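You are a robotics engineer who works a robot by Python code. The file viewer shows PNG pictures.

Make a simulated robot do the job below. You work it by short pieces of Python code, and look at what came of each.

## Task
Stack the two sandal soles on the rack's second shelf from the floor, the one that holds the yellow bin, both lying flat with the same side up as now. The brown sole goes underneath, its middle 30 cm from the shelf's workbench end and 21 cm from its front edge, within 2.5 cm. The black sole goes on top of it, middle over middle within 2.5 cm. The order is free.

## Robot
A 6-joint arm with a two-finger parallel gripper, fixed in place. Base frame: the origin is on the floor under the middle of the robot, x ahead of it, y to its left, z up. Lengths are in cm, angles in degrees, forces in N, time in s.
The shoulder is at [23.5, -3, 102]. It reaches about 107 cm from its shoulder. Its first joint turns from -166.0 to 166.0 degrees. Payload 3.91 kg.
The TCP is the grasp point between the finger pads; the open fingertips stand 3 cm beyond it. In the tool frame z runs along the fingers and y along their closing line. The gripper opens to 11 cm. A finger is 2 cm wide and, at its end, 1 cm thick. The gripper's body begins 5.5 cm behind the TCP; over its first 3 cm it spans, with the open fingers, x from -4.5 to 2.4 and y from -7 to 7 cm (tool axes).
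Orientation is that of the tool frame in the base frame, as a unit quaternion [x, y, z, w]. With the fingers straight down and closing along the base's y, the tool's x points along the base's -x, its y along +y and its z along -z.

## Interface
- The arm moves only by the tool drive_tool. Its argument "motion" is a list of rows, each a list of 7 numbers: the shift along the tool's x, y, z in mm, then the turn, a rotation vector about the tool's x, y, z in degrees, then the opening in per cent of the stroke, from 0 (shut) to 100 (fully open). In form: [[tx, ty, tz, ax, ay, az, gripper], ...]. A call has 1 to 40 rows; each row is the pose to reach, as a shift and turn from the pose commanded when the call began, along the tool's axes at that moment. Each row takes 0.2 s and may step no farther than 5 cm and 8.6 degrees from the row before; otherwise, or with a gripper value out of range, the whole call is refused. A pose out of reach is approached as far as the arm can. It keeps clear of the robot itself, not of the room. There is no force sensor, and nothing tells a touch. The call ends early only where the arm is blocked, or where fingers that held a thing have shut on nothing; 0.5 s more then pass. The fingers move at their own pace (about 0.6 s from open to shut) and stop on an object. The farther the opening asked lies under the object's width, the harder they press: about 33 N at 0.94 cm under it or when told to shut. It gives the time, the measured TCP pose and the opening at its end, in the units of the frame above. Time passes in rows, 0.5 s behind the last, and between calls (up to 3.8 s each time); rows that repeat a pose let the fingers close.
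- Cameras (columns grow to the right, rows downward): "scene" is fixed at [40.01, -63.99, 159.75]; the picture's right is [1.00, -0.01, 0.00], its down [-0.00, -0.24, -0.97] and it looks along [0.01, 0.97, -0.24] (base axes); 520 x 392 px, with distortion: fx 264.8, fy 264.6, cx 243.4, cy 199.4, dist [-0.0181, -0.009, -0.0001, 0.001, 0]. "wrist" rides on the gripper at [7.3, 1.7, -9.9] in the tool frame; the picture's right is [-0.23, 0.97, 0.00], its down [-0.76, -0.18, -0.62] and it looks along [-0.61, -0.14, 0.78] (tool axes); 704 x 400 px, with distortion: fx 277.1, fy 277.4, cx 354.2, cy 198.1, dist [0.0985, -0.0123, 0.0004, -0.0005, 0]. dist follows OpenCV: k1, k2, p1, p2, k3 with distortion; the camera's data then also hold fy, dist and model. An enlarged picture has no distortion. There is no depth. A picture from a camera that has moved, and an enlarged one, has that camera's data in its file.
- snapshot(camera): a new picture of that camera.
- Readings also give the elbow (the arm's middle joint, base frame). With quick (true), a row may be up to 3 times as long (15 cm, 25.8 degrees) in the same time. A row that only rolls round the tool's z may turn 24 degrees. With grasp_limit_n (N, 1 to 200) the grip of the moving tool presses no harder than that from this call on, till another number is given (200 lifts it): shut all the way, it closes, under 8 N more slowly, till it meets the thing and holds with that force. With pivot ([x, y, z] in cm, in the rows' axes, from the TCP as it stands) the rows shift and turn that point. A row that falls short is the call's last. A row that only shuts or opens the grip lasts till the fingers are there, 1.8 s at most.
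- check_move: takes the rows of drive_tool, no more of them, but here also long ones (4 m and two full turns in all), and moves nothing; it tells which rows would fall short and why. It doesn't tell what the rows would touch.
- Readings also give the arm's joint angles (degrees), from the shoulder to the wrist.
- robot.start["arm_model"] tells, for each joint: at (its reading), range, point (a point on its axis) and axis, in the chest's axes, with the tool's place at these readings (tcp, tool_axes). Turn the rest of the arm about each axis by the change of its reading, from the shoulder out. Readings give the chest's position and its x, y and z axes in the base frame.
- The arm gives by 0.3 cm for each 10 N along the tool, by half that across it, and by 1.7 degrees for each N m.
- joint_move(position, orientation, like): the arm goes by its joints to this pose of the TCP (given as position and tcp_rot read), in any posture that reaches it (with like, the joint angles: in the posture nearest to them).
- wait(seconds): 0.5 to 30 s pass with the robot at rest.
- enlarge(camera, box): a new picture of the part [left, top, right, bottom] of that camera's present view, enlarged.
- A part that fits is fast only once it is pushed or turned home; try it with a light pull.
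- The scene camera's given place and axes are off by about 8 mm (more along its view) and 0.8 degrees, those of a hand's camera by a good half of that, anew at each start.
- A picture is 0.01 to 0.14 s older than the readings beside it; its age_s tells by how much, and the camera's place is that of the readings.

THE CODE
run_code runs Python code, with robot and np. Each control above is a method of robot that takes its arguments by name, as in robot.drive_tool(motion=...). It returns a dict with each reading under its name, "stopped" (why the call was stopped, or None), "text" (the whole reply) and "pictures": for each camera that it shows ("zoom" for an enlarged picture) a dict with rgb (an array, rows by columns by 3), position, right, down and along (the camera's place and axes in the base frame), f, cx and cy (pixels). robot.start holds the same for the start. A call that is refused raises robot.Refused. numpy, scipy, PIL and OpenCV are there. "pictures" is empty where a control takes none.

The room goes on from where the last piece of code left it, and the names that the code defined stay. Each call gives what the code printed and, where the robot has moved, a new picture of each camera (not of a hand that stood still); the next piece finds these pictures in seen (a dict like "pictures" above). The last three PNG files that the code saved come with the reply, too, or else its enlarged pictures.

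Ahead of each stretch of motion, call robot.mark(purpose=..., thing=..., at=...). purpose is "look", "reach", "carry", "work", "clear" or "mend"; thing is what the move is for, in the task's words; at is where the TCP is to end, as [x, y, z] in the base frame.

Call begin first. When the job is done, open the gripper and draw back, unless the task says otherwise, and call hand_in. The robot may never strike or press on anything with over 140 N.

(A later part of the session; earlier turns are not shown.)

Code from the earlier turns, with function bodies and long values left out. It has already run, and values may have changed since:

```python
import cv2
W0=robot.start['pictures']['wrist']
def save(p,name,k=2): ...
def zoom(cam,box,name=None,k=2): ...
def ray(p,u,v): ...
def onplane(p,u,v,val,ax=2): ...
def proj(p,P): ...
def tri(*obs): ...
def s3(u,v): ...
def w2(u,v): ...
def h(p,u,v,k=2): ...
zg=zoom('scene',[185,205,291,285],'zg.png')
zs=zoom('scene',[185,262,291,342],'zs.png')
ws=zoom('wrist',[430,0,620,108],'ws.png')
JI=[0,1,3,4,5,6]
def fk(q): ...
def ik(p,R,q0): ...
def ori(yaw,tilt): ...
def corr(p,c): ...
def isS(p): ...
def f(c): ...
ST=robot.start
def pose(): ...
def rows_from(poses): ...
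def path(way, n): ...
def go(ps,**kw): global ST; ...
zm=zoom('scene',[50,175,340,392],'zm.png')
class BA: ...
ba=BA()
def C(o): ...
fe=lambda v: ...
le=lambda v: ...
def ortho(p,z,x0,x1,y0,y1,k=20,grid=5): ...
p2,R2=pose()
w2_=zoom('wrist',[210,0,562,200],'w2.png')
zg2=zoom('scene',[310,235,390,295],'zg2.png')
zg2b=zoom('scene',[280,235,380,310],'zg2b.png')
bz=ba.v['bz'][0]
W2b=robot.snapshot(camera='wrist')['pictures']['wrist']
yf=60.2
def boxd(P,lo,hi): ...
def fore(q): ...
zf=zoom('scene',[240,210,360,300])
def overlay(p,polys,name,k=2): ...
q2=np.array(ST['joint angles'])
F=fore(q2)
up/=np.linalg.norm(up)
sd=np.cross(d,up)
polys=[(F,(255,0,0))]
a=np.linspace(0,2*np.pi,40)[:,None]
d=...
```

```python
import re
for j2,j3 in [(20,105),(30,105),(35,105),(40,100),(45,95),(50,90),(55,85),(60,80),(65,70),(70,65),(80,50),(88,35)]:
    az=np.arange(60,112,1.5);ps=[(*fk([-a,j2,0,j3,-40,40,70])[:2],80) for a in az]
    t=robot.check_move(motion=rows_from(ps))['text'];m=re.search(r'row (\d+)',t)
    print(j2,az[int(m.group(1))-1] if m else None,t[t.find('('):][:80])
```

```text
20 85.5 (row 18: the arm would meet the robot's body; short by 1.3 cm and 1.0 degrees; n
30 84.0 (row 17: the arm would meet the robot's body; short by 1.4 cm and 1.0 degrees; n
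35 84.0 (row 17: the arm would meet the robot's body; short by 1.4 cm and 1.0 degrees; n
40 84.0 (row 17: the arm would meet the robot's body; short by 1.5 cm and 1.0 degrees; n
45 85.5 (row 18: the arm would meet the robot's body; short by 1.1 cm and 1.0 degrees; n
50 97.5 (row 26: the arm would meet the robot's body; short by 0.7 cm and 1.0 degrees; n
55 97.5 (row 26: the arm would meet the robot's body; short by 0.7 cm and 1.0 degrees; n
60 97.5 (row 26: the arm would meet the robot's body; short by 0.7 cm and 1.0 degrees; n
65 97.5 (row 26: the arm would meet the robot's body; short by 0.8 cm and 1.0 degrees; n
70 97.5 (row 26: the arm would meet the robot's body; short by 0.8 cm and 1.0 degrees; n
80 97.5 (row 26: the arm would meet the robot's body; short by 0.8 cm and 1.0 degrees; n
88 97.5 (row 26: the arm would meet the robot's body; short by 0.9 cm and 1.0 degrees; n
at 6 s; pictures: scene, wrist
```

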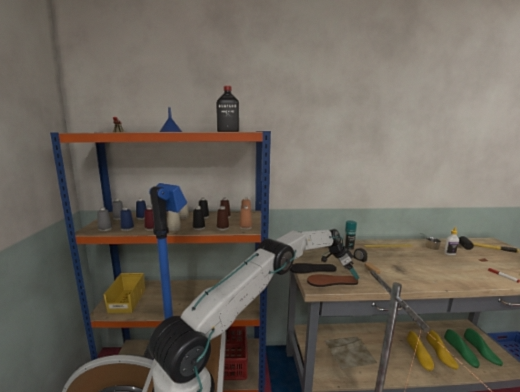

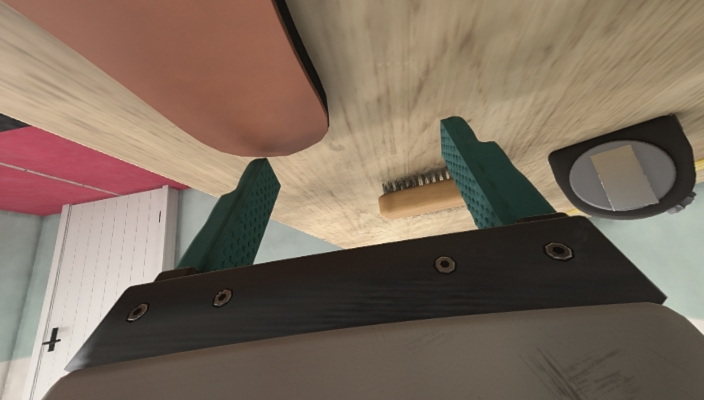

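```python
robot.mark(purpose='reach',thing='brown sole',at=[87.6,51.4,91.0])
ps=path([[0,0,0,0,35,80],[92,52.6,94.2,-.5,37.5,80],[88.2,51.45,93.2,-1,39.7,80],[87.6,51.4,91.05,-1,40,80]],10)
print(robot.check_move(motion=rows_from(ps))['text'])
go(ps);p3,R3=pose();print(p3+R3@[1,4.5,3],p3+R3@[1,-4.5,3])
w3=zoom('wrist',[180,20,532,220],'w3.png');zg3=zoom('scene',[295,240,375,300],'zg3.png')
```

```text
every row is in reach
time_s: 8.6
position: [87.47, 51.23, 91.03]
tcp_rot: [0.007, 0.941, -0.001, 0.339]
width: 8.97
joint angles: [-46.9, 50.5, 0.0, 71.4, -48.0, 39.3, 81.1]
elbow: [47.91, 23.07, 125.84]
joints allow a turn about the tool's z of: [90.0, -250.0]
chest position: [23.54, 0.11, 101.92]
chest axes: [[1.0, 0.0, -0.0001], [0.0, 1.0, -0.0001], [0.0001, 0.0001, 1.0]]
[88.68 55.72 88.09] [88.55 46.72 88.07]
at 9 s; pictures: scene, wrist, w3.png, zg3.png
```

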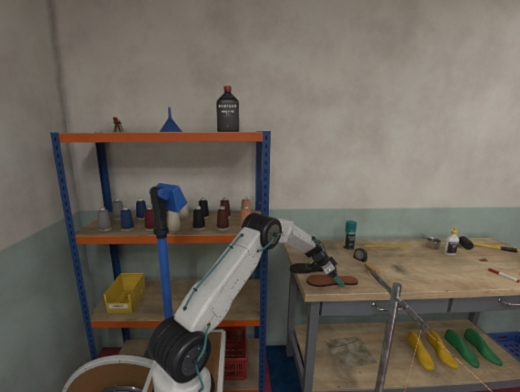

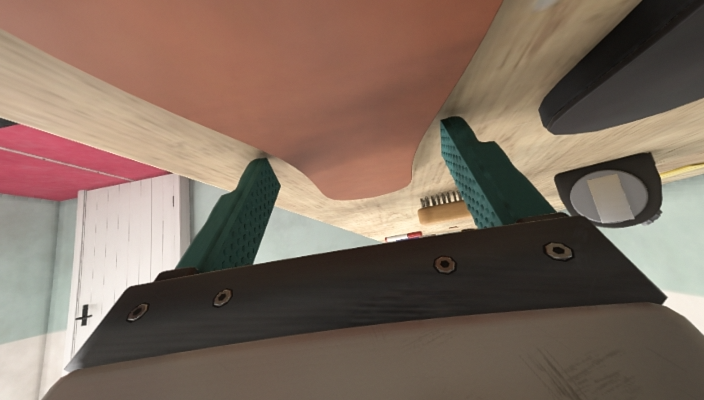

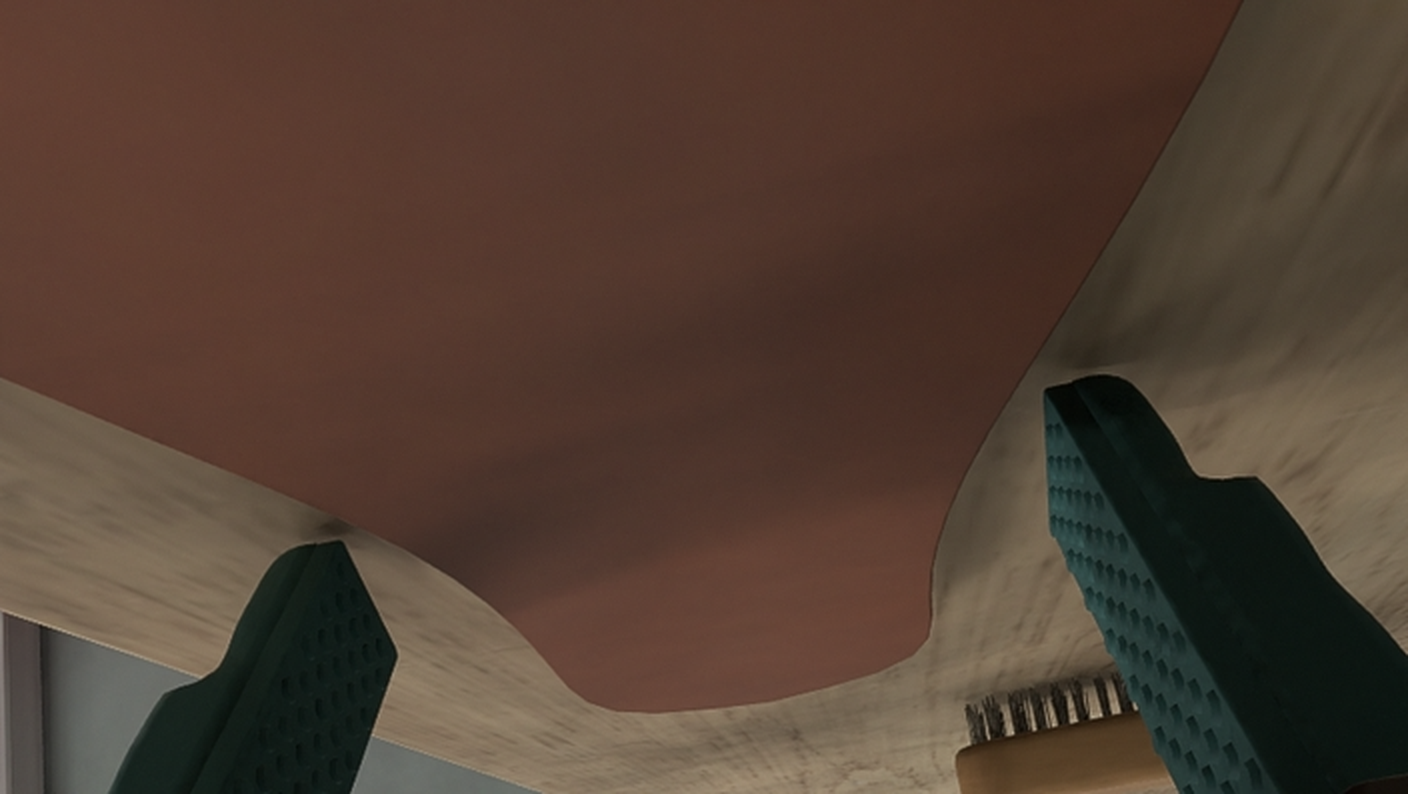

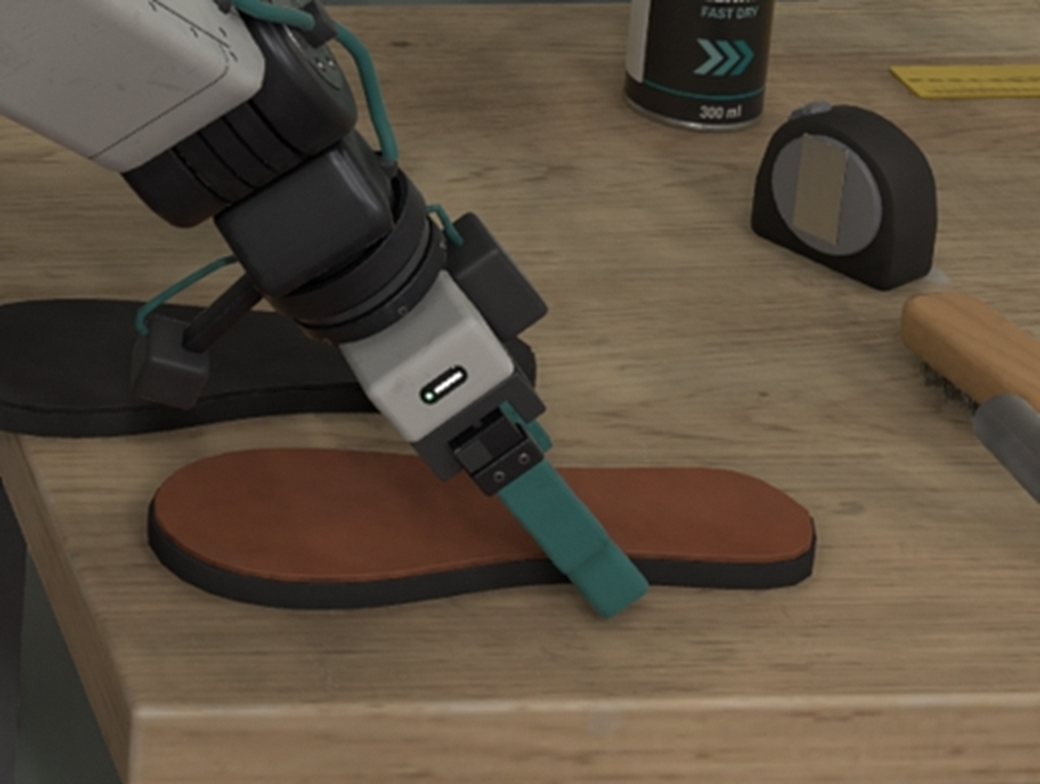

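```python
OB={'post':([51,59.8,0],[55.2,64.2,160]),'beam3':([-45,60,105.5],[55,102,110]),'shelf2':([-45,60,55],[55,102,59.6]),'bench':([69.5,41.2,0],[200,100,87.9]),'deck':([-30,-26,0],[35.3,27,83])}
def boxpts(lo,hi,n=3): return np.array(np.meshgrid(*[np.linspace(a,b,n) for a,b in zip(lo,hi)])).reshape(3,-1).T
HAND=np.vstack([boxpts([-1,-5.6,-5],[1,5.6,3]),boxpts([-4.5,-7,-12],[2.4,7,-5.5]),boxpts([6.5,.3,-12.5],[9.3,3.2,-9.8])])
sol=np.array([(x,s*w,z) for x,w in [(-13.9,0),(-12.5,3),(-8,4.6),(1,3),(8,3.2),(10,2.4),(10.9,0)] for s in (-1,1) for z in (-3.1,-1.75)])
SOLE=sol@ori(0,40)
def report(ps,q,held=True,step=2):
    for i,(P,Q,g) in enumerate(ps):
        q,e=ik(P,Q,q);pts=fk(q)[2];o=[]
        parts={'hand':(P+HAND@Q.T,0),'fore':(fore(q),4.5),'wrist':(pts[5]+np.linspace(0,9,4)[:,None]*Q[:,2],5.5),'elbow':(pts[3][None],7.5)}
        if held: parts['sole']=(P+SOLE@Q.T,0)
        for a,(X,r) in parts.items():
            for b,(lo,hi) in OB.items(): o.append((round(float(boxd(X,lo,hi).min()-r),1),a+'-'+b))
        if i%step==0 or i==len(ps)-1: print(i,P.round(1),q[JI].round(0),'' if e<.05 else 'SHORT',sorted(o)[:3])
    return q
way=[[0,0,0,-1,40,0],[86,50.7,95,-1,40,0],[70,44,96,8,40,0],[53,43,92,27,40,0],[43,50,79,45,40,0],[39,60,69.5,52,40,0],[34,73,66,52,40,0],[26.5,81.5,64.5,50,40,0],[25.7,82.3,62.7,50,40,0]]
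ps=path(way,40);report(ps,ST['joint angles'])
print(robot.check_move(motion=rows_from(ps))['text'])
```

```text
0 [87.4 51.2 91.2] [-47.  50.  72. -48.  39.  81.]  [(0.1, 'sole-bench'), (0.3, 'hand-bench'), (6.7, 'wrist-bench')]
2 [87.1 51.1 92.7] [-47.  49.  72. -47.  40.  80.]  [(1.6, 'sole-bench'), (1.8, 'hand-bench'), (8.1, 'wrist-bench')]
4 [86.2 50.8 94.9] [-47.  46.  74. -46.  41.  79.]  [(3.8, 'sole-bench'), (4.0, 'hand-bench'), (10.3, 'wrist-bench')]
6 [84.2 49.8 95.4] [-48.  43.  79. -48.  40.  82.]  [(4.3, 'sole-bench'), (4.5, 'hand-bench'), (10.8, 'wrist-bench')]
8 [80.1 47.7 95.7] [-49.  37.  89. -52.  36.  86.]  [(4.7, 'sole-bench'), (4.9, 'hand-bench'), (11.2, 'wrist-bench')]
10 [74.3 45.1 96. ] [-51.  30. 101. -58.  33.  92.]  [(4.9, 'sole-bench'), (5.1, 'hand-bench'), (11.5, 'wrist-post')]
12 [68.  43.8 95.9] [-55.  24. 111. -64.  30.  99.]  [(4.9, 'sole-bench'), (5.1, 'hand-bench'), (11.0, 'hand-post')]
14 [60.7 43.3 94.7] [-60.  20. 121. -74.  27. 108.]  [(3.7, 'sole-bench'), (7.3, 'hand-bench'), (10.5, 'hand-post')]
16 [53.8 43.  92.4] [-65.  18. 129. -89.  24. 121.]  [(5.8, 'sole-bench'), (10.6, 'hand-post'), (11.3, 'sole-post')]
18 [48.6 44.4 88.1] [ -70.   21.  132. -108.   23.  139.]  [(7.8, 'sole-post'), (9.4, 'sole-deck'), (9.9, 'hand-post')]
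20 [44.4 48.2 81.6] [ -75.   31.  130. -127.   26.  156.]  [(3.2, 'sole-post'), (10.1, 'hand-post'), (10.7, 'sole-deck')]
22 [41.7 52.5 75.9] [ -78.   41.  124. -136.   28.  163.]  [(1.7, 'sole-post'), (9.2, 'hand-post'), (12.4, 'wrist-deck')]
24 [39.8 57.9 70.7] [ -81.   50.  115. -137.   27.  163.]  [(3.1, 'sole-post'), (6.1, 'hand-post'), (8.0, 'sole-shelf2')]
26 [37.7 63.7 68.2] [ -84.   56.  104. -127.   25.  155.]  [(5.5, 'sole-shelf2'), (5.6, 'hand-shelf2'), (7.0, 'sole-post')]
28 [35.6 69.6 66.7] [ -86.   61.   93. -111.   23.  140.]  [(4.0, 'sole-shelf2'), (4.1, 'hand-shelf2'), (6.3, 'fore-beam3')]
30 [33.1 74.4 65.8] [-89.  66.  83. -96.  23. 126.]  [(3.1, 'sole-shelf2'), (3.2, 'hand-shelf2'), (4.7, 'fore-beam3')]
32 [29.8 78.2 65.4] [-92.  70.  73. -81.  25. 113.]  [(2.6, 'sole-shelf2'), (2.8, 'hand-shelf2'), (3.8, 'fore-beam3')]
34 [27.4 80.6 64.9] [-94.  73.  66. -72.  28. 106.]  [(2.2, 'sole-shelf2'), (2.3, 'hand-shelf2'), (3.8, 'fore-beam3')]
36 [26.2 81.8 64.1] [-94.  76.  62. -68.  29. 102.]  [(1.4, 'sole-shelf2'), (1.5, 'hand-shelf2'), (4.3, 'fore-beam3')]
38 [25.8 82.3 62.9] [-95.  78.  59. -67.  29. 101.]  [(0.2, 'sole-shelf2'), (0.3, 'hand-shelf2'), (5.0, 'fore-beam3')]
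39 [25.7 82.3 62.7] [-95.  78.  59. -67.  29. 101.]  [(0.0, 'sole-shelf2'), (0.2, 'hand-shelf2'), (5.1, 'fore-beam3')]
every row is in reach
at 9 s; pictures: scene, wrist
```

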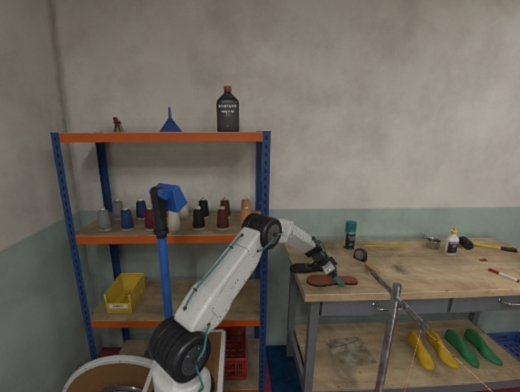

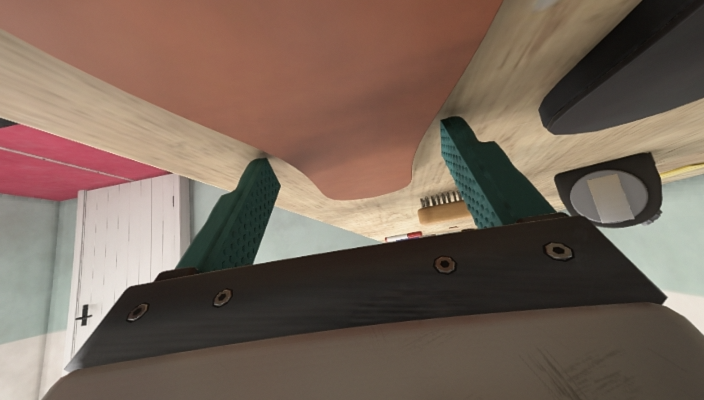

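```python
robot.mark(purpose='reach',thing='brown sole',at=[87.5,51.3,91.0])
ST=robot.drive_tool(motion=[[0,0,0,0,0,0,0]]);print(ST['text']);p4,R4=pose();W4=ST['pictures'].get('wrist') or robot.snapshot(camera='wrist')['pictures']['wrist']
zg4=zoom('scene',[295,240,375,300])
if 5.3<ST['width']<6.8:
    robot.mark(purpose='carry',thing='brown sole',at=[25.7,82.3,62.7])
    go(path([[0,0,0,-1,40,0],[87.2,51.1,93,-1,40,0],[85.5,50.3,95.5,-1,40,0]],5))
    p5,R5=pose();zg5=zoom('scene',[290,230,370,290],'zg5.png')
```

```text
time_s: 9.7
position: [87.45, 51.28, 91.08]
tcp_rot: [0.007, 0.939, -0.002, 0.343]
width: 6.6
joint angles: [-47.0, 50.5, 0.0, 71.5, -48.9, 39.4, 81.8]
elbow: [47.93, 23.3, 126.08]
joints allow a turn about the tool's z of: [90.0, -250.0]
chest position: [23.54, 0.11, 101.92]
chest axes: [[1.0, 0.0, -0.0001], [0.0, 1.0, -0.0001], [0.0001, 0.0001, 1.0]]
time_s: 11.1
position: [85.46, 50.4, 95.56]
tcp_rot: [0.012, 0.94, -0.003, 0.341]
width: 6.6
joint angles: [-47.7, 45.1, 0.0, 75.3, -47.0, 41.3, 80.3]
elbow: [46.21, 21.95, 129.35]
joints allow a turn about the tool's z of: [90.0, -250.0]
chest position: [23.54, 0.12, 101.92]
chest axes: [[1.0, 0.0, -0.0001], [0.0, 1.0, -0.0001], [0.0001, 0.0001, 1.0]]
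at 11 s; pictures: scene, wrist, zg5.png
```

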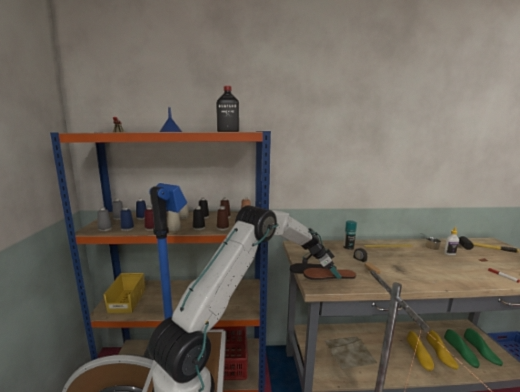

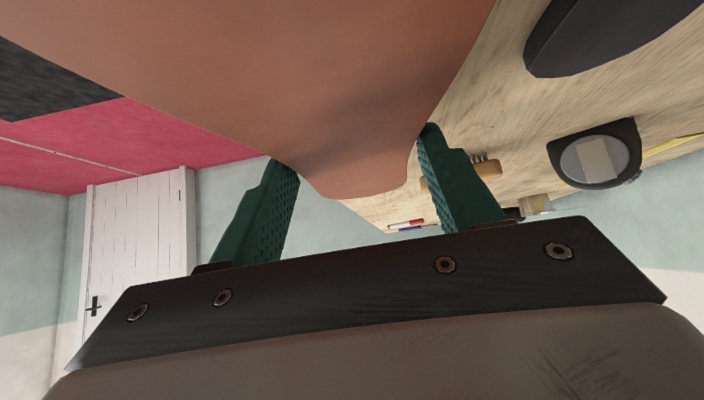

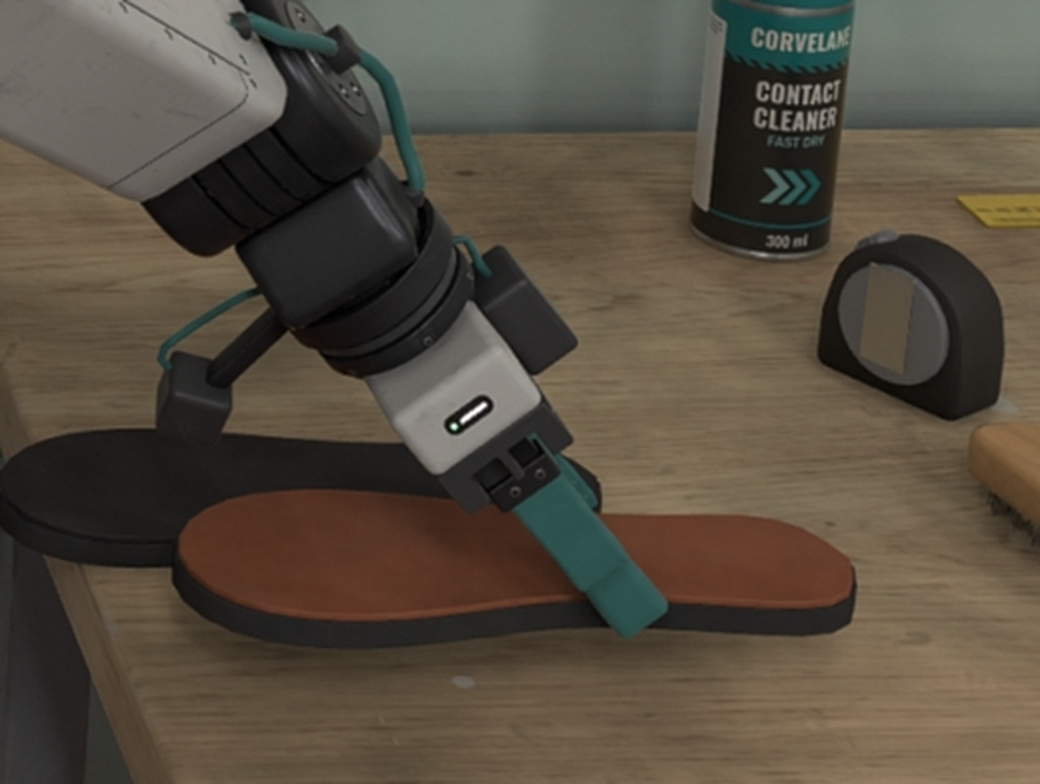

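```python
W5=seen['wrist']
way=[[0,0,0,-1,40,0],[70,43,97,8,38,0],[53,41,93,28,33,0],[41.5,47,80,48,30,0],[36.5,59,71,55,34,0]]
ps=path(way,24);report(ps,ST['joint angles'],step=1)
print(robot.check_move(motion=rows_from(ps))['text'])
```

```text
0 [85.2 50.2 95.6] [-48.  44.  76. -47.  41.  81.]  [(4.6, 'sole-bench'), (4.8, 'hand-bench'), (11.1, 'wrist-bench')]
1 [84.4 49.7 95.8] [-48.  43.  78. -48.  40.  82.]  [(4.8, 'sole-bench'), (5.0, 'hand-bench'), (11.3, 'wrist-bench')]
2 [83.2 48.9 96.1] [-48.  41.  82. -49.  39.  83.]  [(5.0, 'sole-bench'), (5.2, 'hand-bench'), (11.5, 'wrist-bench')]
3 [81.4 47.8 96.4] [-48.  38.  86. -50.  38.  84.]  [(5.3, 'sole-bench'), (5.5, 'hand-bench'), (11.9, 'wrist-bench')]
4 [79.2 46.5 96.7] [-49.  35.  92. -52.  36.  86.]  [(5.6, 'sole-bench'), (5.8, 'hand-bench'), (12.0, 'wrist-post')]
5 [76.5 45.2 96.9] [-50.  31.  97. -54.  35.  88.]  [(5.7, 'sole-bench'), (6.0, 'hand-bench'), (12.0, 'wrist-post')]
6 [73.4 43.9 97. ] [-51.  28. 103. -56.  33.  90.]  [(5.7, 'sole-bench'), (6.1, 'hand-bench'), (12.4, 'wrist-post')]
7 [70. 43. 97.] [-52.  24. 109. -57.  31.  91.]  [(5.6, 'sole-bench'), (6.1, 'hand-bench'), (12.1, 'hand-post')]
8 [66.  42.3 96.7] [-55.  21. 114. -59.  29.  92.]  [(5.1, 'sole-bench'), (6.3, 'hand-bench'), (12.3, 'hand-post')]
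9 [61.6 41.7 95.9] [-57.  18. 120. -60.  26.  93.]  [(4.1, 'sole-bench'), (8.2, 'hand-bench'), (12.2, 'hand-post')]
10 [57.2 41.2 94.6] [-60.  16. 125. -63.  23.  94.]  [(3.6, 'sole-bench'), (10.2, 'hand-bench'), (11.9, 'hand-post')]
11 [53.2 41.  93.1] [-63.  14. 129. -67.  20.  96.]  [(6.8, 'sole-bench'), (12.2, 'hand-post'), (12.6, 'hand-bench')]
12 [49.9 41.5 90.9] [-66.  15. 132. -74.  17. 103.]  [(9.9, 'sole-deck'), (10.2, 'sole-bench'), (11.2, 'sole-post')]
13 [46.8 42.7 87.6] [-69.  19. 133. -88.  15. 115.]  [(7.2, 'sole-deck'), (9.2, 'sole-post'), (11.4, 'hand-deck')]
14 [44.2 44.5 84.1] [ -72.   24.  132. -104.   14.  130.]  [(6.7, 'sole-deck'), (7.2, 'sole-post'), (10.0, 'hand-deck')]
15 [42.1 46.3 81. ] [ -74.   29.  131. -116.   15.  141.]  [(6.1, 'sole-post'), (7.9, 'sole-deck'), (10.0, 'hand-deck')]
16 [40.6 48.2 78.6] [ -77.   33.  128. -123.   16.  148.]  [(5.2, 'sole-post'), (9.5, 'sole-deck'), (10.7, 'hand-deck')]
17 [39.3 50.4 76.5] [ -78.   37.  126. -126.   17.  151.]  [(5.2, 'sole-post'), (11.5, 'sole-deck'), (12.2, 'sole-shelf2')]
18 [38.3 52.6 74.8] [ -80.   40.  122. -128.   18.  153.]  [(5.1, 'sole-post'), (10.5, 'sole-shelf2'), (11.0, 'hand-post')]
19 [37.5 54.7 73.4] [ -81.   43.  119. -128.   18.  153.]  [(5.8, 'sole-post'), (9.3, 'sole-shelf2'), (9.9, 'hand-post')]
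20 [37.  56.5 72.4] [ -82.   45.  116. -128.   19.  153.]  [(6.4, 'sole-post'), (8.3, 'sole-shelf2'), (9.2, 'hand-post')]
21 [36.7 57.9 71.6] [ -83.   47.  114. -127.   19.  153.]  [(6.7, 'sole-post'), (7.7, 'sole-shelf2'), (8.8, 'hand-post')]
22 [36.6 58.7 71.1] [ -83.   48.  113. -127.   19.  152.]  [(7.0, 'sole-post'), (7.3, 'sole-shelf2'), (8.5, 'hand-shelf2')]
23 [36.5 59.  71. ] [ -83.   49.  112. -127.   19.  152.]  [(7.1, 'sole-post'), (7.2, 'sole-shelf2'), (8.4, 'hand-shelf2')]
every row is in reach
at 11 s; pictures: scene, wrist
```

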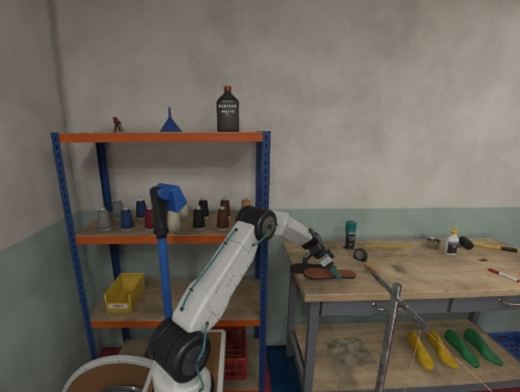

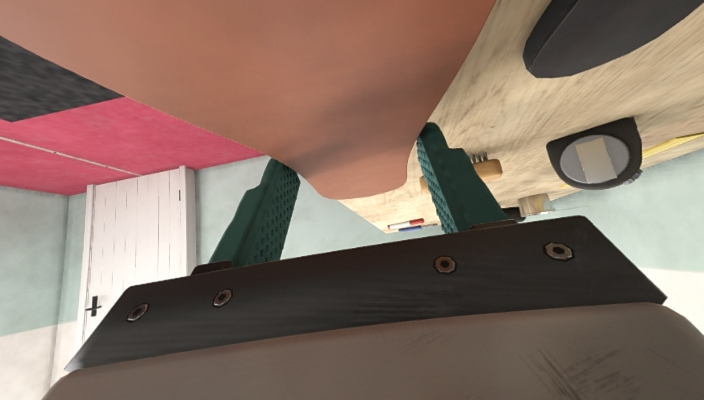

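```python
way=[[0,0,0,-1,40,0],[70,43,97,8,38.5,0],[53,41.5,93.8,27,34,0],[41.7,47,80,47,31,0],[37,59,70.5,55,34,0]]
ps=path(way,25)
t=robot.check_move(motion=rows_from(ps))['text'];print(t)
if t.startswith('every'):
    go(ps);p6,R6=pose();W6=robot.snapshot(camera='wrist')['pictures']['wrist'];save(W6,'W6.png')
    zg6=zoom('scene',[160,230,320,350],'zg6.png')
```

```text
every row is in reach
time_s: 16.4
position: [36.98, 58.67, 70.41]
tcp_rot: [-0.442, 0.849, 0.137, 0.256]
width: 6.51
joint angles: [-82.3, 49.2, 0.0, 112.4, -129.9, 19.1, 154.7]
elbow: [28.34, 32.03, 127.06]
joints allow a turn about the tool's z of: [20.0, -320.0]
chest position: [23.54, 0.12, 101.92]
chest axes: [[1.0, 0.0, -0.0001], [0.0, 1.0, -0.0002], [0.0001, 0.0002, 1.0]]
at 16 s; pictures: scene, wrist, W6.png, zg6.png
```

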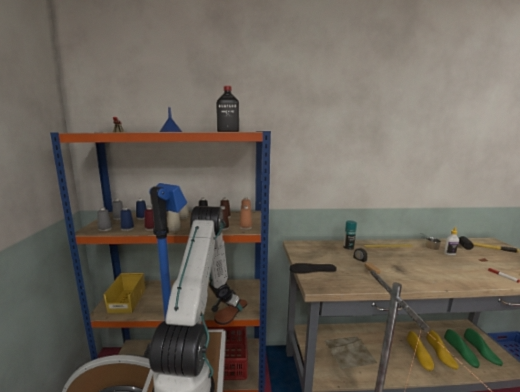

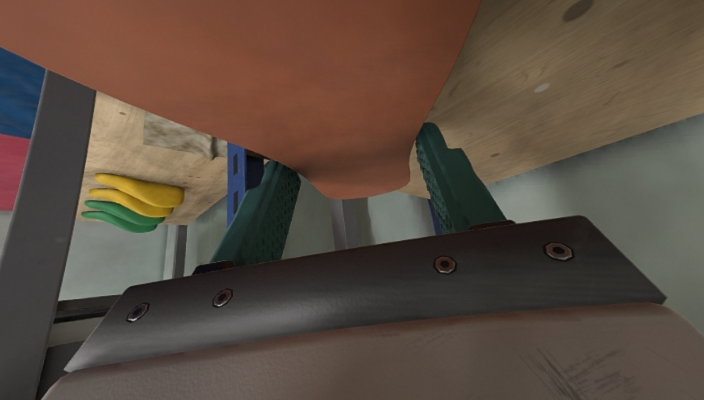

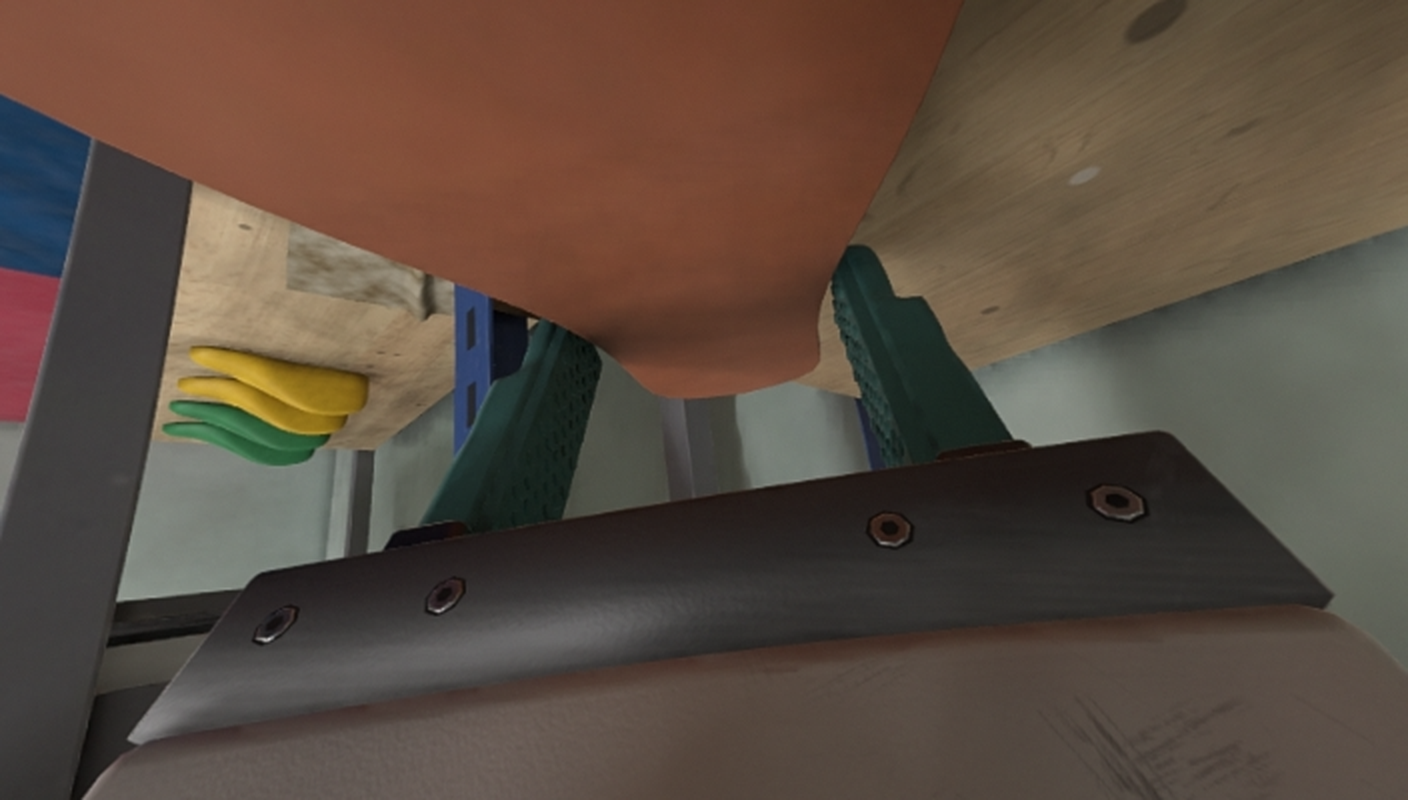

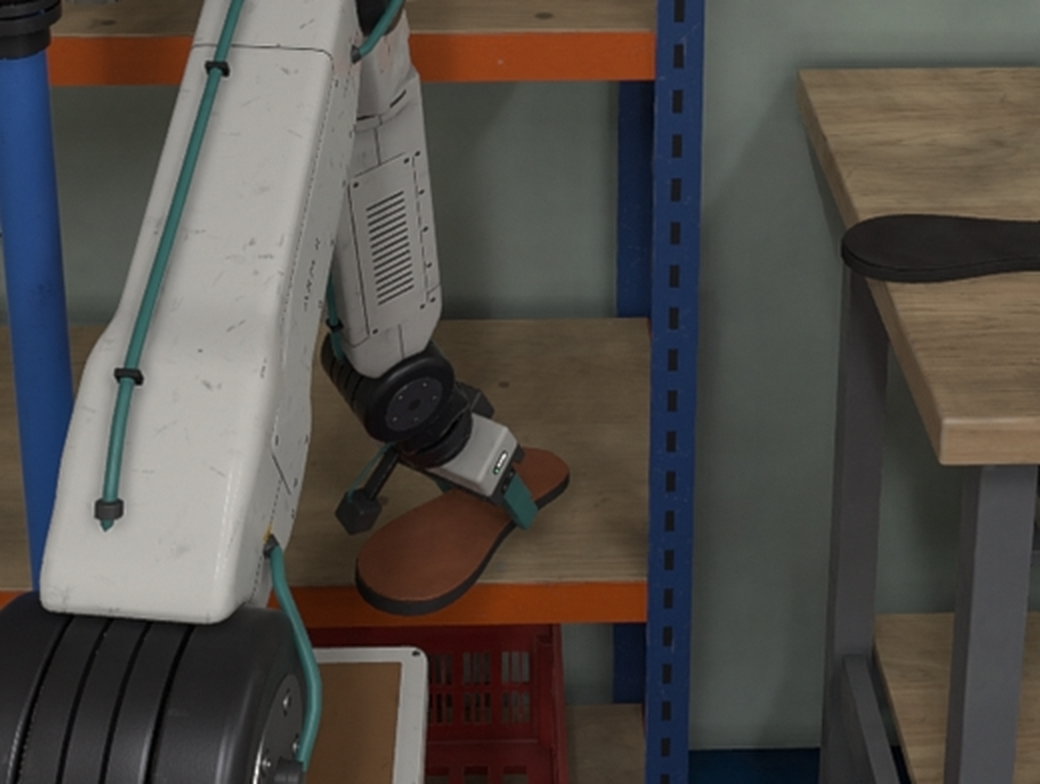

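```python
ba.var(k1=[30,72],k2=[33,79],k3=[40,90],k4=[29,81],se=[54.7,0,102])
for k,a,b,sg in [('k1',(329,441),(1156,20),.0015),('k2',(390,369),(1084,176),.0015),('k3',(514,266),(990,310),.0015),('k4',(318,345),(1240,130),.003)]:
    fn=lambda v,k=k:np.r_[v[k],v['sh'][2]];ba.pt(h(zs,*a),fn,.0008);ba.pt(h(W6,*b),fn,sg)
ba.pt(h(zg6,496,470),lambda v:p6+R6@v['led'])
ba.pt(h(zg5,455,427),lambda v:p5+R5@v['led'])
sfe=lambda v:(v['sh'],[1,np.radians(v['se'][1]),0]);see=lambda v:(np.r_[v['se'][0],v['sh'][1:]],[-np.radians(v['se'][1]),1,0]);sbe=lambda v:(np.r_[50,v['se'][2],v['sh'][2]],[1,np.radians(v['se'][1]),0])
for o in (h(zs,100,571),h(zm,165,518),h(ws,803,3)): ba.ln(o,sfe,.0015)
for o in (h(ws,940,484),h(ws,1400,377)): ba.ln(o,see,.0015)
for o in (h(zs,60,175),h(zs,700,167),h(W6,1400,229),h(W6,980,368)): ba.ln(o,sbe,.002)
for o in (h(W6,471,328),h(W6,471,402)): ba.ln(o,lambda v:(np.r_[v['post'][:2],0],[0,0,1]),.002)
ba.solve();sz=ba.v['sh'][2]
print('beam3',onplane(*C(h(zg,50,372)),ba.v['sh'][1],1))
save(ortho(W0,sz,10,65,52,107,16),'a.png',1);save(ortho(zs,sz,10,65,52,107,16),'b.png',1);save(ortho(W6,sz,10,65,52,107,16),'c.png',1)
```

```text
cS [-0.48  0.48  0.24 -0.18  0.28  0.58] +- [0.11 0.1  0.07 0.21 0.24 0.24]
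cW [-0.07 -0.05  0.03  0.08  0.12  0.04] +- [0.1  0.13 0.12 0.05 0.05 0.07]
bz [87.9] +- [0.11]
bc [69.69 41.28 -0.17] +- [0.35 0.24 0.44]
spot [82.73 50.8 ] +- [0.1  0.04]
knot [101.59  62.04] +- [0.2  0.08]
sh [51.15 60.28 59.75] +- [0.22 0.19 0.22]
screw [33.81 25.43 82.88] +- [0.08 0.08 0.2 ]
led [ 0.57 -5.73 -8.79] +- [0.08 0.27 0.2 ]
fs [-0.01 -7.32 -4.94] +- [0.05 1.23 0.73]
post [53.07 60.28  4.57  3.8 ] +- [0.11 0.11 0.59 0.03]
tip [0.98 2.98] +- [0.02 0.05]
k1 [27.88 71.47] +- [0.09 0.3 ]
k2 [31.26 78.45] +- [0.1  0.38]
k3 [39.07 89.47] +- [0.15 0.48]
k4 [26.59 81.06] +- [0.13 0.43]
se [ 54.6   -0.05 101.85] +- [0.16 0.34 0.63]
[0.4, 0.5, 0.2, 0.4, 0.7, 0.3, 0.1, 0.5, 0.2, 0.4, 0.7, 0.3, 0.5, 0.3, 0.4, 0.3, 0.3, 0.1, 0.4, 0.5, 0.1, 0.5, 0.3, 0.5, 0.2, 0.5, 0.3, 0.3, 0.0, 0.6, 0.2, 0.1, 0.2, 0.1, 0.3, 0.2, 0.6, 0.4, 0.3, 0.9, 0.1, 0.5, 0.6, 0.3, 1.0, 0.2, 0.7, 0.9, 0.6, 0.1, 0.1, 0.2, 1.5, 0.1, 0.1, 0.1, 0.4, 0.5, 0.2, 0.3, 0.2, 0.0, 0.2, 0.0, 1.8, 0.7, 1.4, 0.5, 0.7, 0.3, 0.2, 0.6]
beam3 [ 15.65  60.28 105.52]
at 16 s; pictures: a.png, b.png, c.png
```

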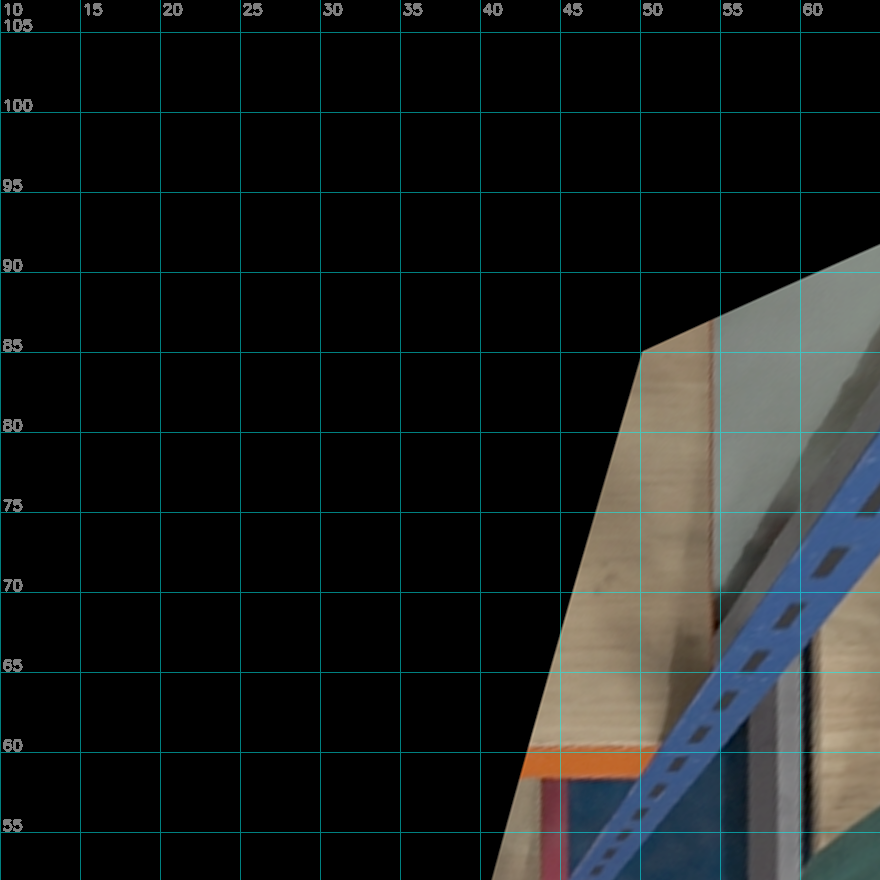

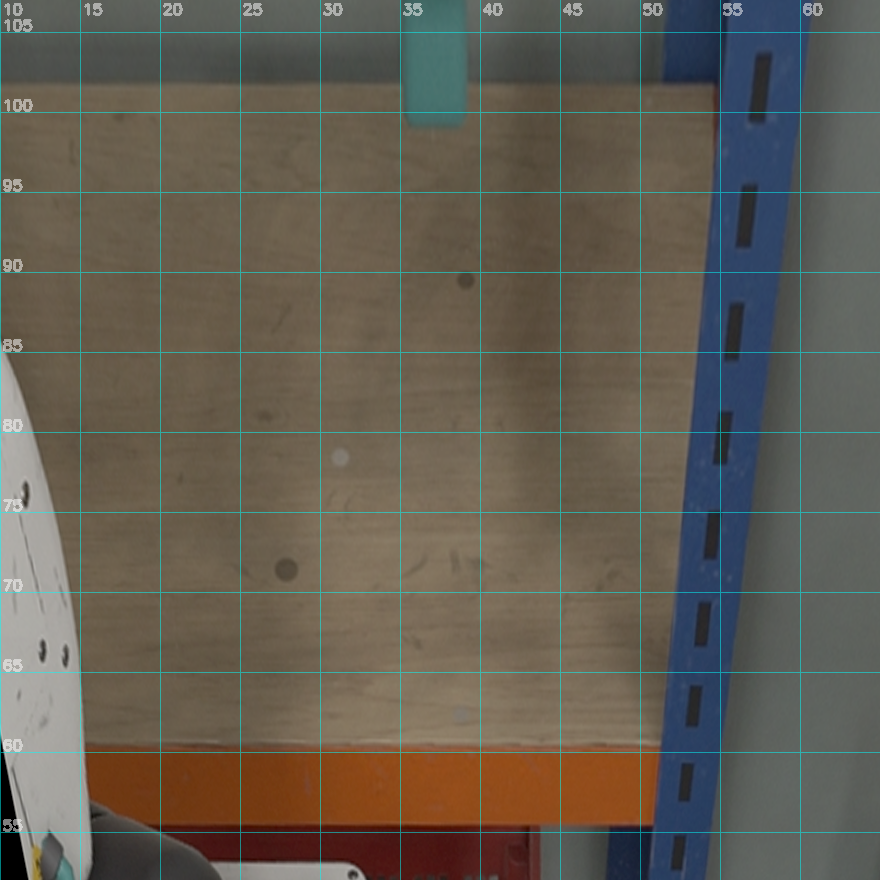

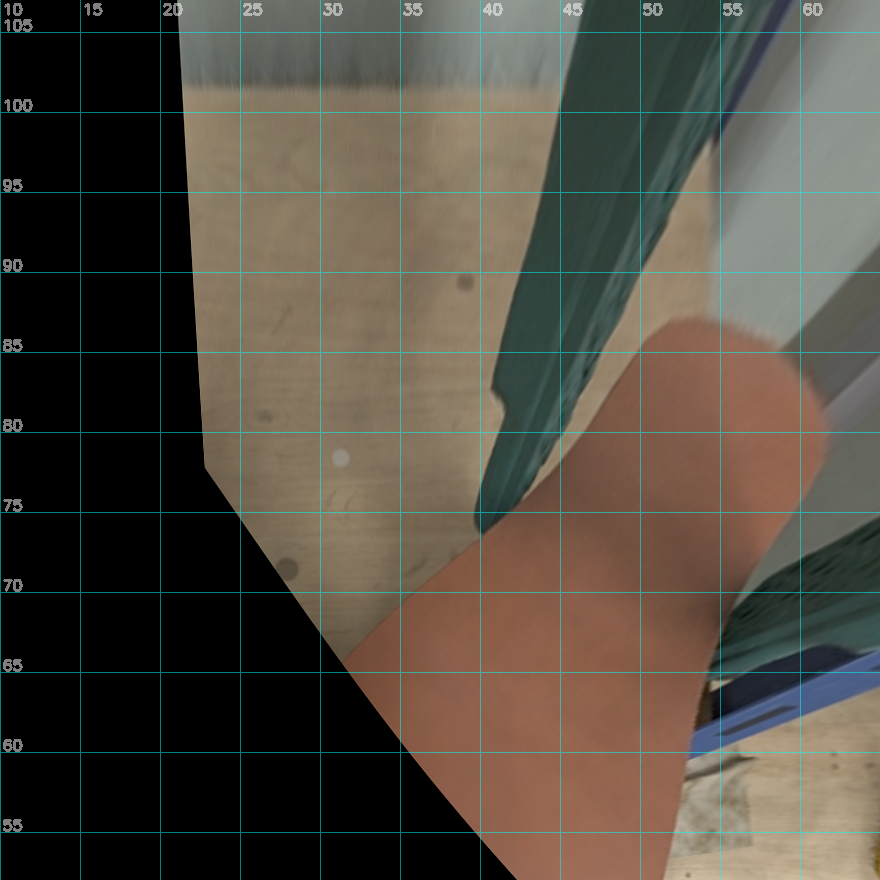

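```python
OB['shelf2']=([-45,60.2,55],[55,102,59.75])
robot.mark(purpose='carry',thing='brown sole',at=[25.65,82.4,62.9])
way=[[0,0,0,55,34,0],[33,71,66.3,53,39.5,0],[26.8,81,64.6,52,40,0],[25.65,82.4,62.9,52,40,0]]
ps=path(way,15);report(ps,ST['joint angles'])
t=robot.check_move(motion=rows_from(ps))['text'];print(t)
if t.startswith('every'):
    go(ps);p7,R7=pose();W7=robot.snapshot(camera='wrist')['pictures']['wrist'];save(W7,'W7.png')
    zg7=zoom('scene',[140,220,300,340],'zg7.png')
```

```text
0 [36.9 59.  70.3] [ -82.   49.  112. -130.   19.  155.]  [(6.3, 'sole-shelf2'), (6.7, 'sole-post'), (7.5, 'hand-shelf2')]
2 [36.4 61.2 69.4] [ -84.   52.  109. -127.   20.  153.]  [(5.7, 'sole-shelf2'), (6.6, 'hand-shelf2'), (7.6, 'sole-post')]
4 [35.3 65.1 68. ] [ -86.   56.  102. -120.   21.  148.]  [(4.6, 'sole-shelf2'), (5.2, 'hand-shelf2'), (8.1, 'fore-beam3')]
6 [33.4 70.1 66.5] [ -88.   61.   92. -108.   22.  138.]  [(3.5, 'sole-shelf2'), (3.8, 'hand-shelf2'), (6.1, 'fore-beam3')]
8 [30.7 75.2 65.7] [-91.  66.  81. -91.  23. 123.]  [(2.8, 'sole-shelf2'), (3.0, 'hand-shelf2'), (4.4, 'fore-beam3')]
10 [27.9 79.5 65.1] [-93.  71.  70. -77.  26. 109.]  [(2.2, 'sole-shelf2'), (2.4, 'hand-shelf2'), (3.8, 'fore-beam3')]
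12 [26.2 81.8 63.9] [-94.  75.  63. -70.  27. 102.]  [(1.0, 'sole-shelf2'), (1.2, 'hand-shelf2'), (4.3, 'fore-beam3')]
14 [25.6 82.4 62.9] [-95.  77.  60. -68.  28. 101.]  [(0.0, 'sole-shelf2'), (0.2, 'hand-shelf2'), (4.9, 'fore-beam3')]
every row is in reach
time_s: 19.7
position: [25.65, 82.46, 63.07]
tcp_rot: [-0.413, 0.844, 0.148, 0.309]
width: 6.51
joint angles: [-94.5, 77.6, 0.0, 59.2, -67.5, 28.3, 99.9]
elbow: [20.38, 39.51, 107.2]
joints allow a turn about the tool's z of: [70.0, -270.0]
chest position: [23.54, 0.11, 101.92]
chest axes: [[1.0, -0.0001, -0.0001], [0.0001, 1.0, -0.0001], [0.0001, 0.0001, 1.0]]
at 20 s; pictures: scene, wrist, W7.png, zg7.png
```

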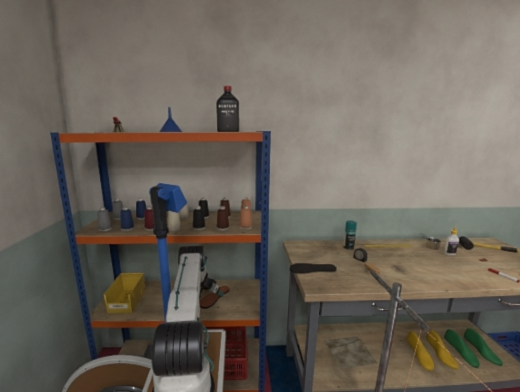

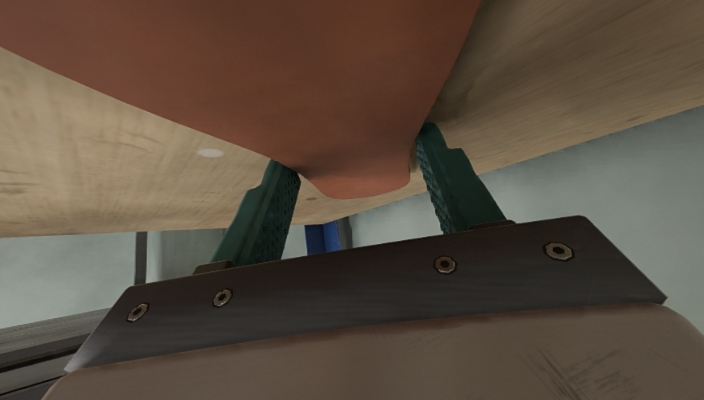

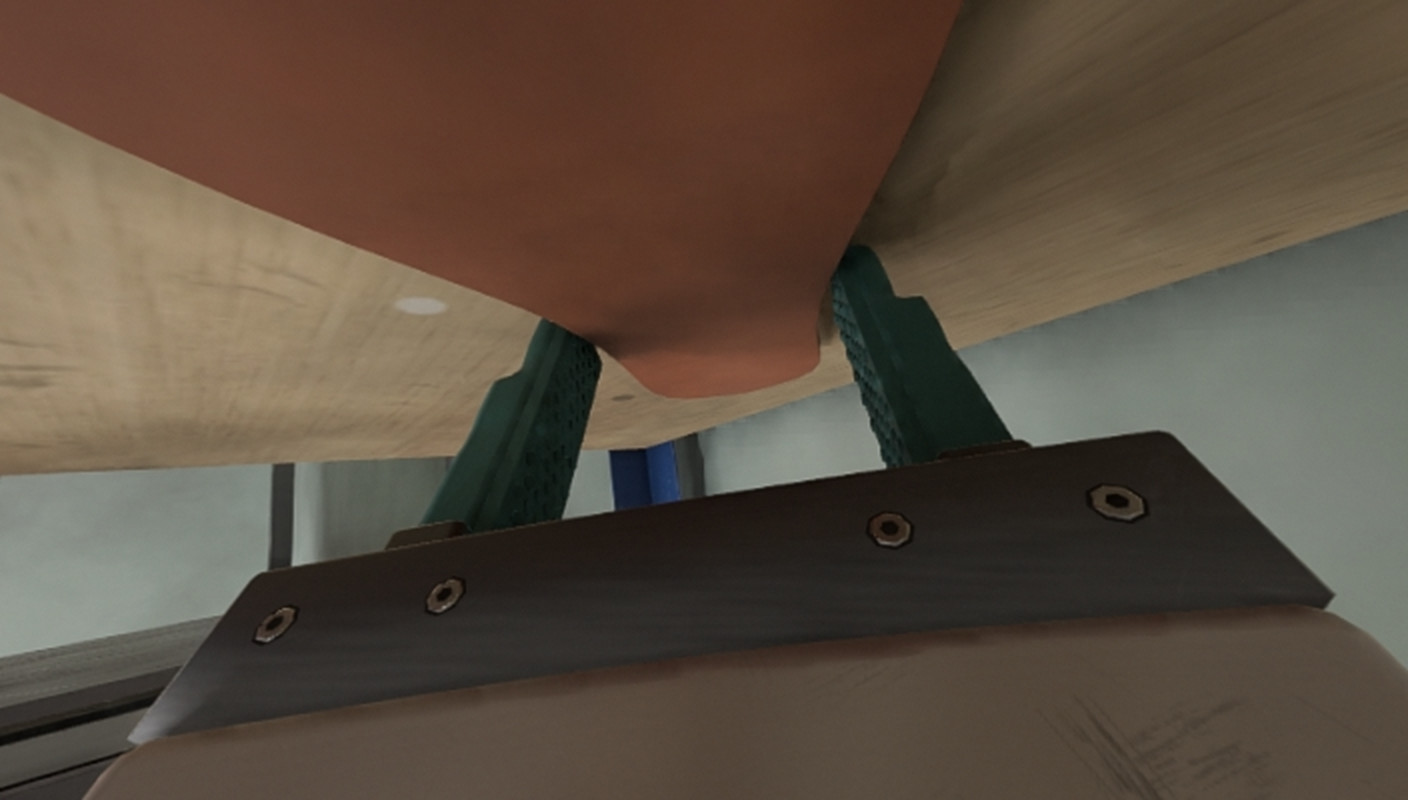

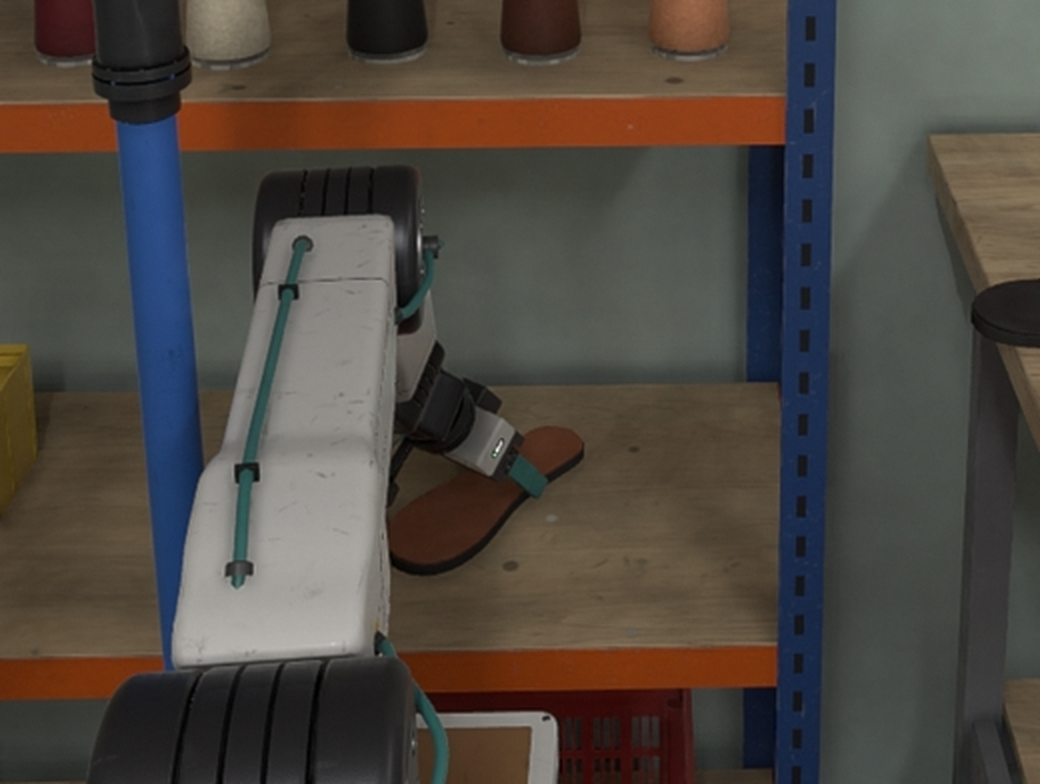

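```python
ba.pt(h(W7,421,305.5),lambda v:np.r_[v['k2'],v['sh'][2]],.0015);ba.pt(h(W7,623,397.5),lambda v:np.r_[v['k3'],v['sh'][2]],.0015)
ba.pt(h(zg7,494,455),lambda v:p7+R7@v['led'])
for o in (h(W7,1400,212),h(W7,980,340)): ba.ln(o,sbe,.002)
ba.solve();sz=ba.v['sh'][2]
print('tips above shelf',(p7+R7@[1,3.3,3])[2]-sz,(p7+R7@[1,-3.3,3])[2]-sz,'at grasp',(p4+R4@[1,0,3])[2]-ba.v['bz'][0])
zg7b=zoom('scene',[180,268,246,318])
save(ortho(zg7b,sz+1.35,5,45,62,97),'a.png',1)
```

```text
cS [-0.51  0.48  0.22 -0.19  0.23  0.6 ] +- [0.09 0.1  0.07 0.2  0.22 0.23]
cW [-0.06 -0.05 -0.01  0.09  0.13  0.04] +- [0.09 0.13 0.1  0.05 0.05 0.07]
bz [87.89] +- [0.11]
bc [69.67 41.27 -0.15] +- [0.35 0.24 0.44]
spot [82.73 50.8 ] +- [0.1  0.04]
knot [101.58  62.04] +- [0.2  0.08]
sh [51.16 60.31 59.66] +- [0.22 0.16 0.08]
screw [33.82 25.42 82.87] +- [0.08 0.08 0.2 ]
led [ 0.59 -5.78 -8.8 ] +- [0.08 0.25 0.2 ]
fs [-0.01 -7.31 -4.93] +- [0.05 1.23 0.73]
post [53.06 60.27  4.53  3.8 ] +- [0.1  0.11 0.58 0.02]
tip [0.98 2.98] +- [0.02 0.05]
k1 [27.88 71.51] +- [0.08 0.11]
k2 [31.26 78.46] +- [0.09 0.08]
k3 [39.09 89.55] +- [0.12 0.13]
k4 [26.58 81.1 ] +- [0.12 0.21]
se [ 54.61  -0.03 101.62] +- [0.15 0.3  0.29]
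[0.4, 0.5, 0.2, 0.4, 0.7, 0.2, 0.1, 0.5, 0.2, 0.5, 0.6, 0.3, 0.5, 0.3, 0.3, 0.3, 0.3, 0.1, 0.4, 0.5, 0.1, 0.4, 0.3, 0.5, 0.3, 0.4, 0.3, 0.2, 0.1, 0.6, 0.2, 0.1, 0.1, 0.4, 0.1, 0.5, 0.6, 0.4, 0.4, 0.9, 0.1, 0.2, 0.5, 0.1, 0.5, 0.5, 0.3, 1.0, 0.2, 0.7, 0.9, 0.6, 0.1, 0.0, 0.3, 1.5, 0.1, 0.2, 0.1, 0.4, 0.5, 0.2, 0.0, 0.7, 0.6, 0.2, 0.0, 0.2, 1.4, 1.8, 0.7, 1.4, 0.5, 0.7, 1.1, 0.8, 0.2, 0.6]
tips above shelf 0.45367007074140275 0.489365719003402 at grasp 0.24685340466665195
at 20 s; pictures: a.png
```

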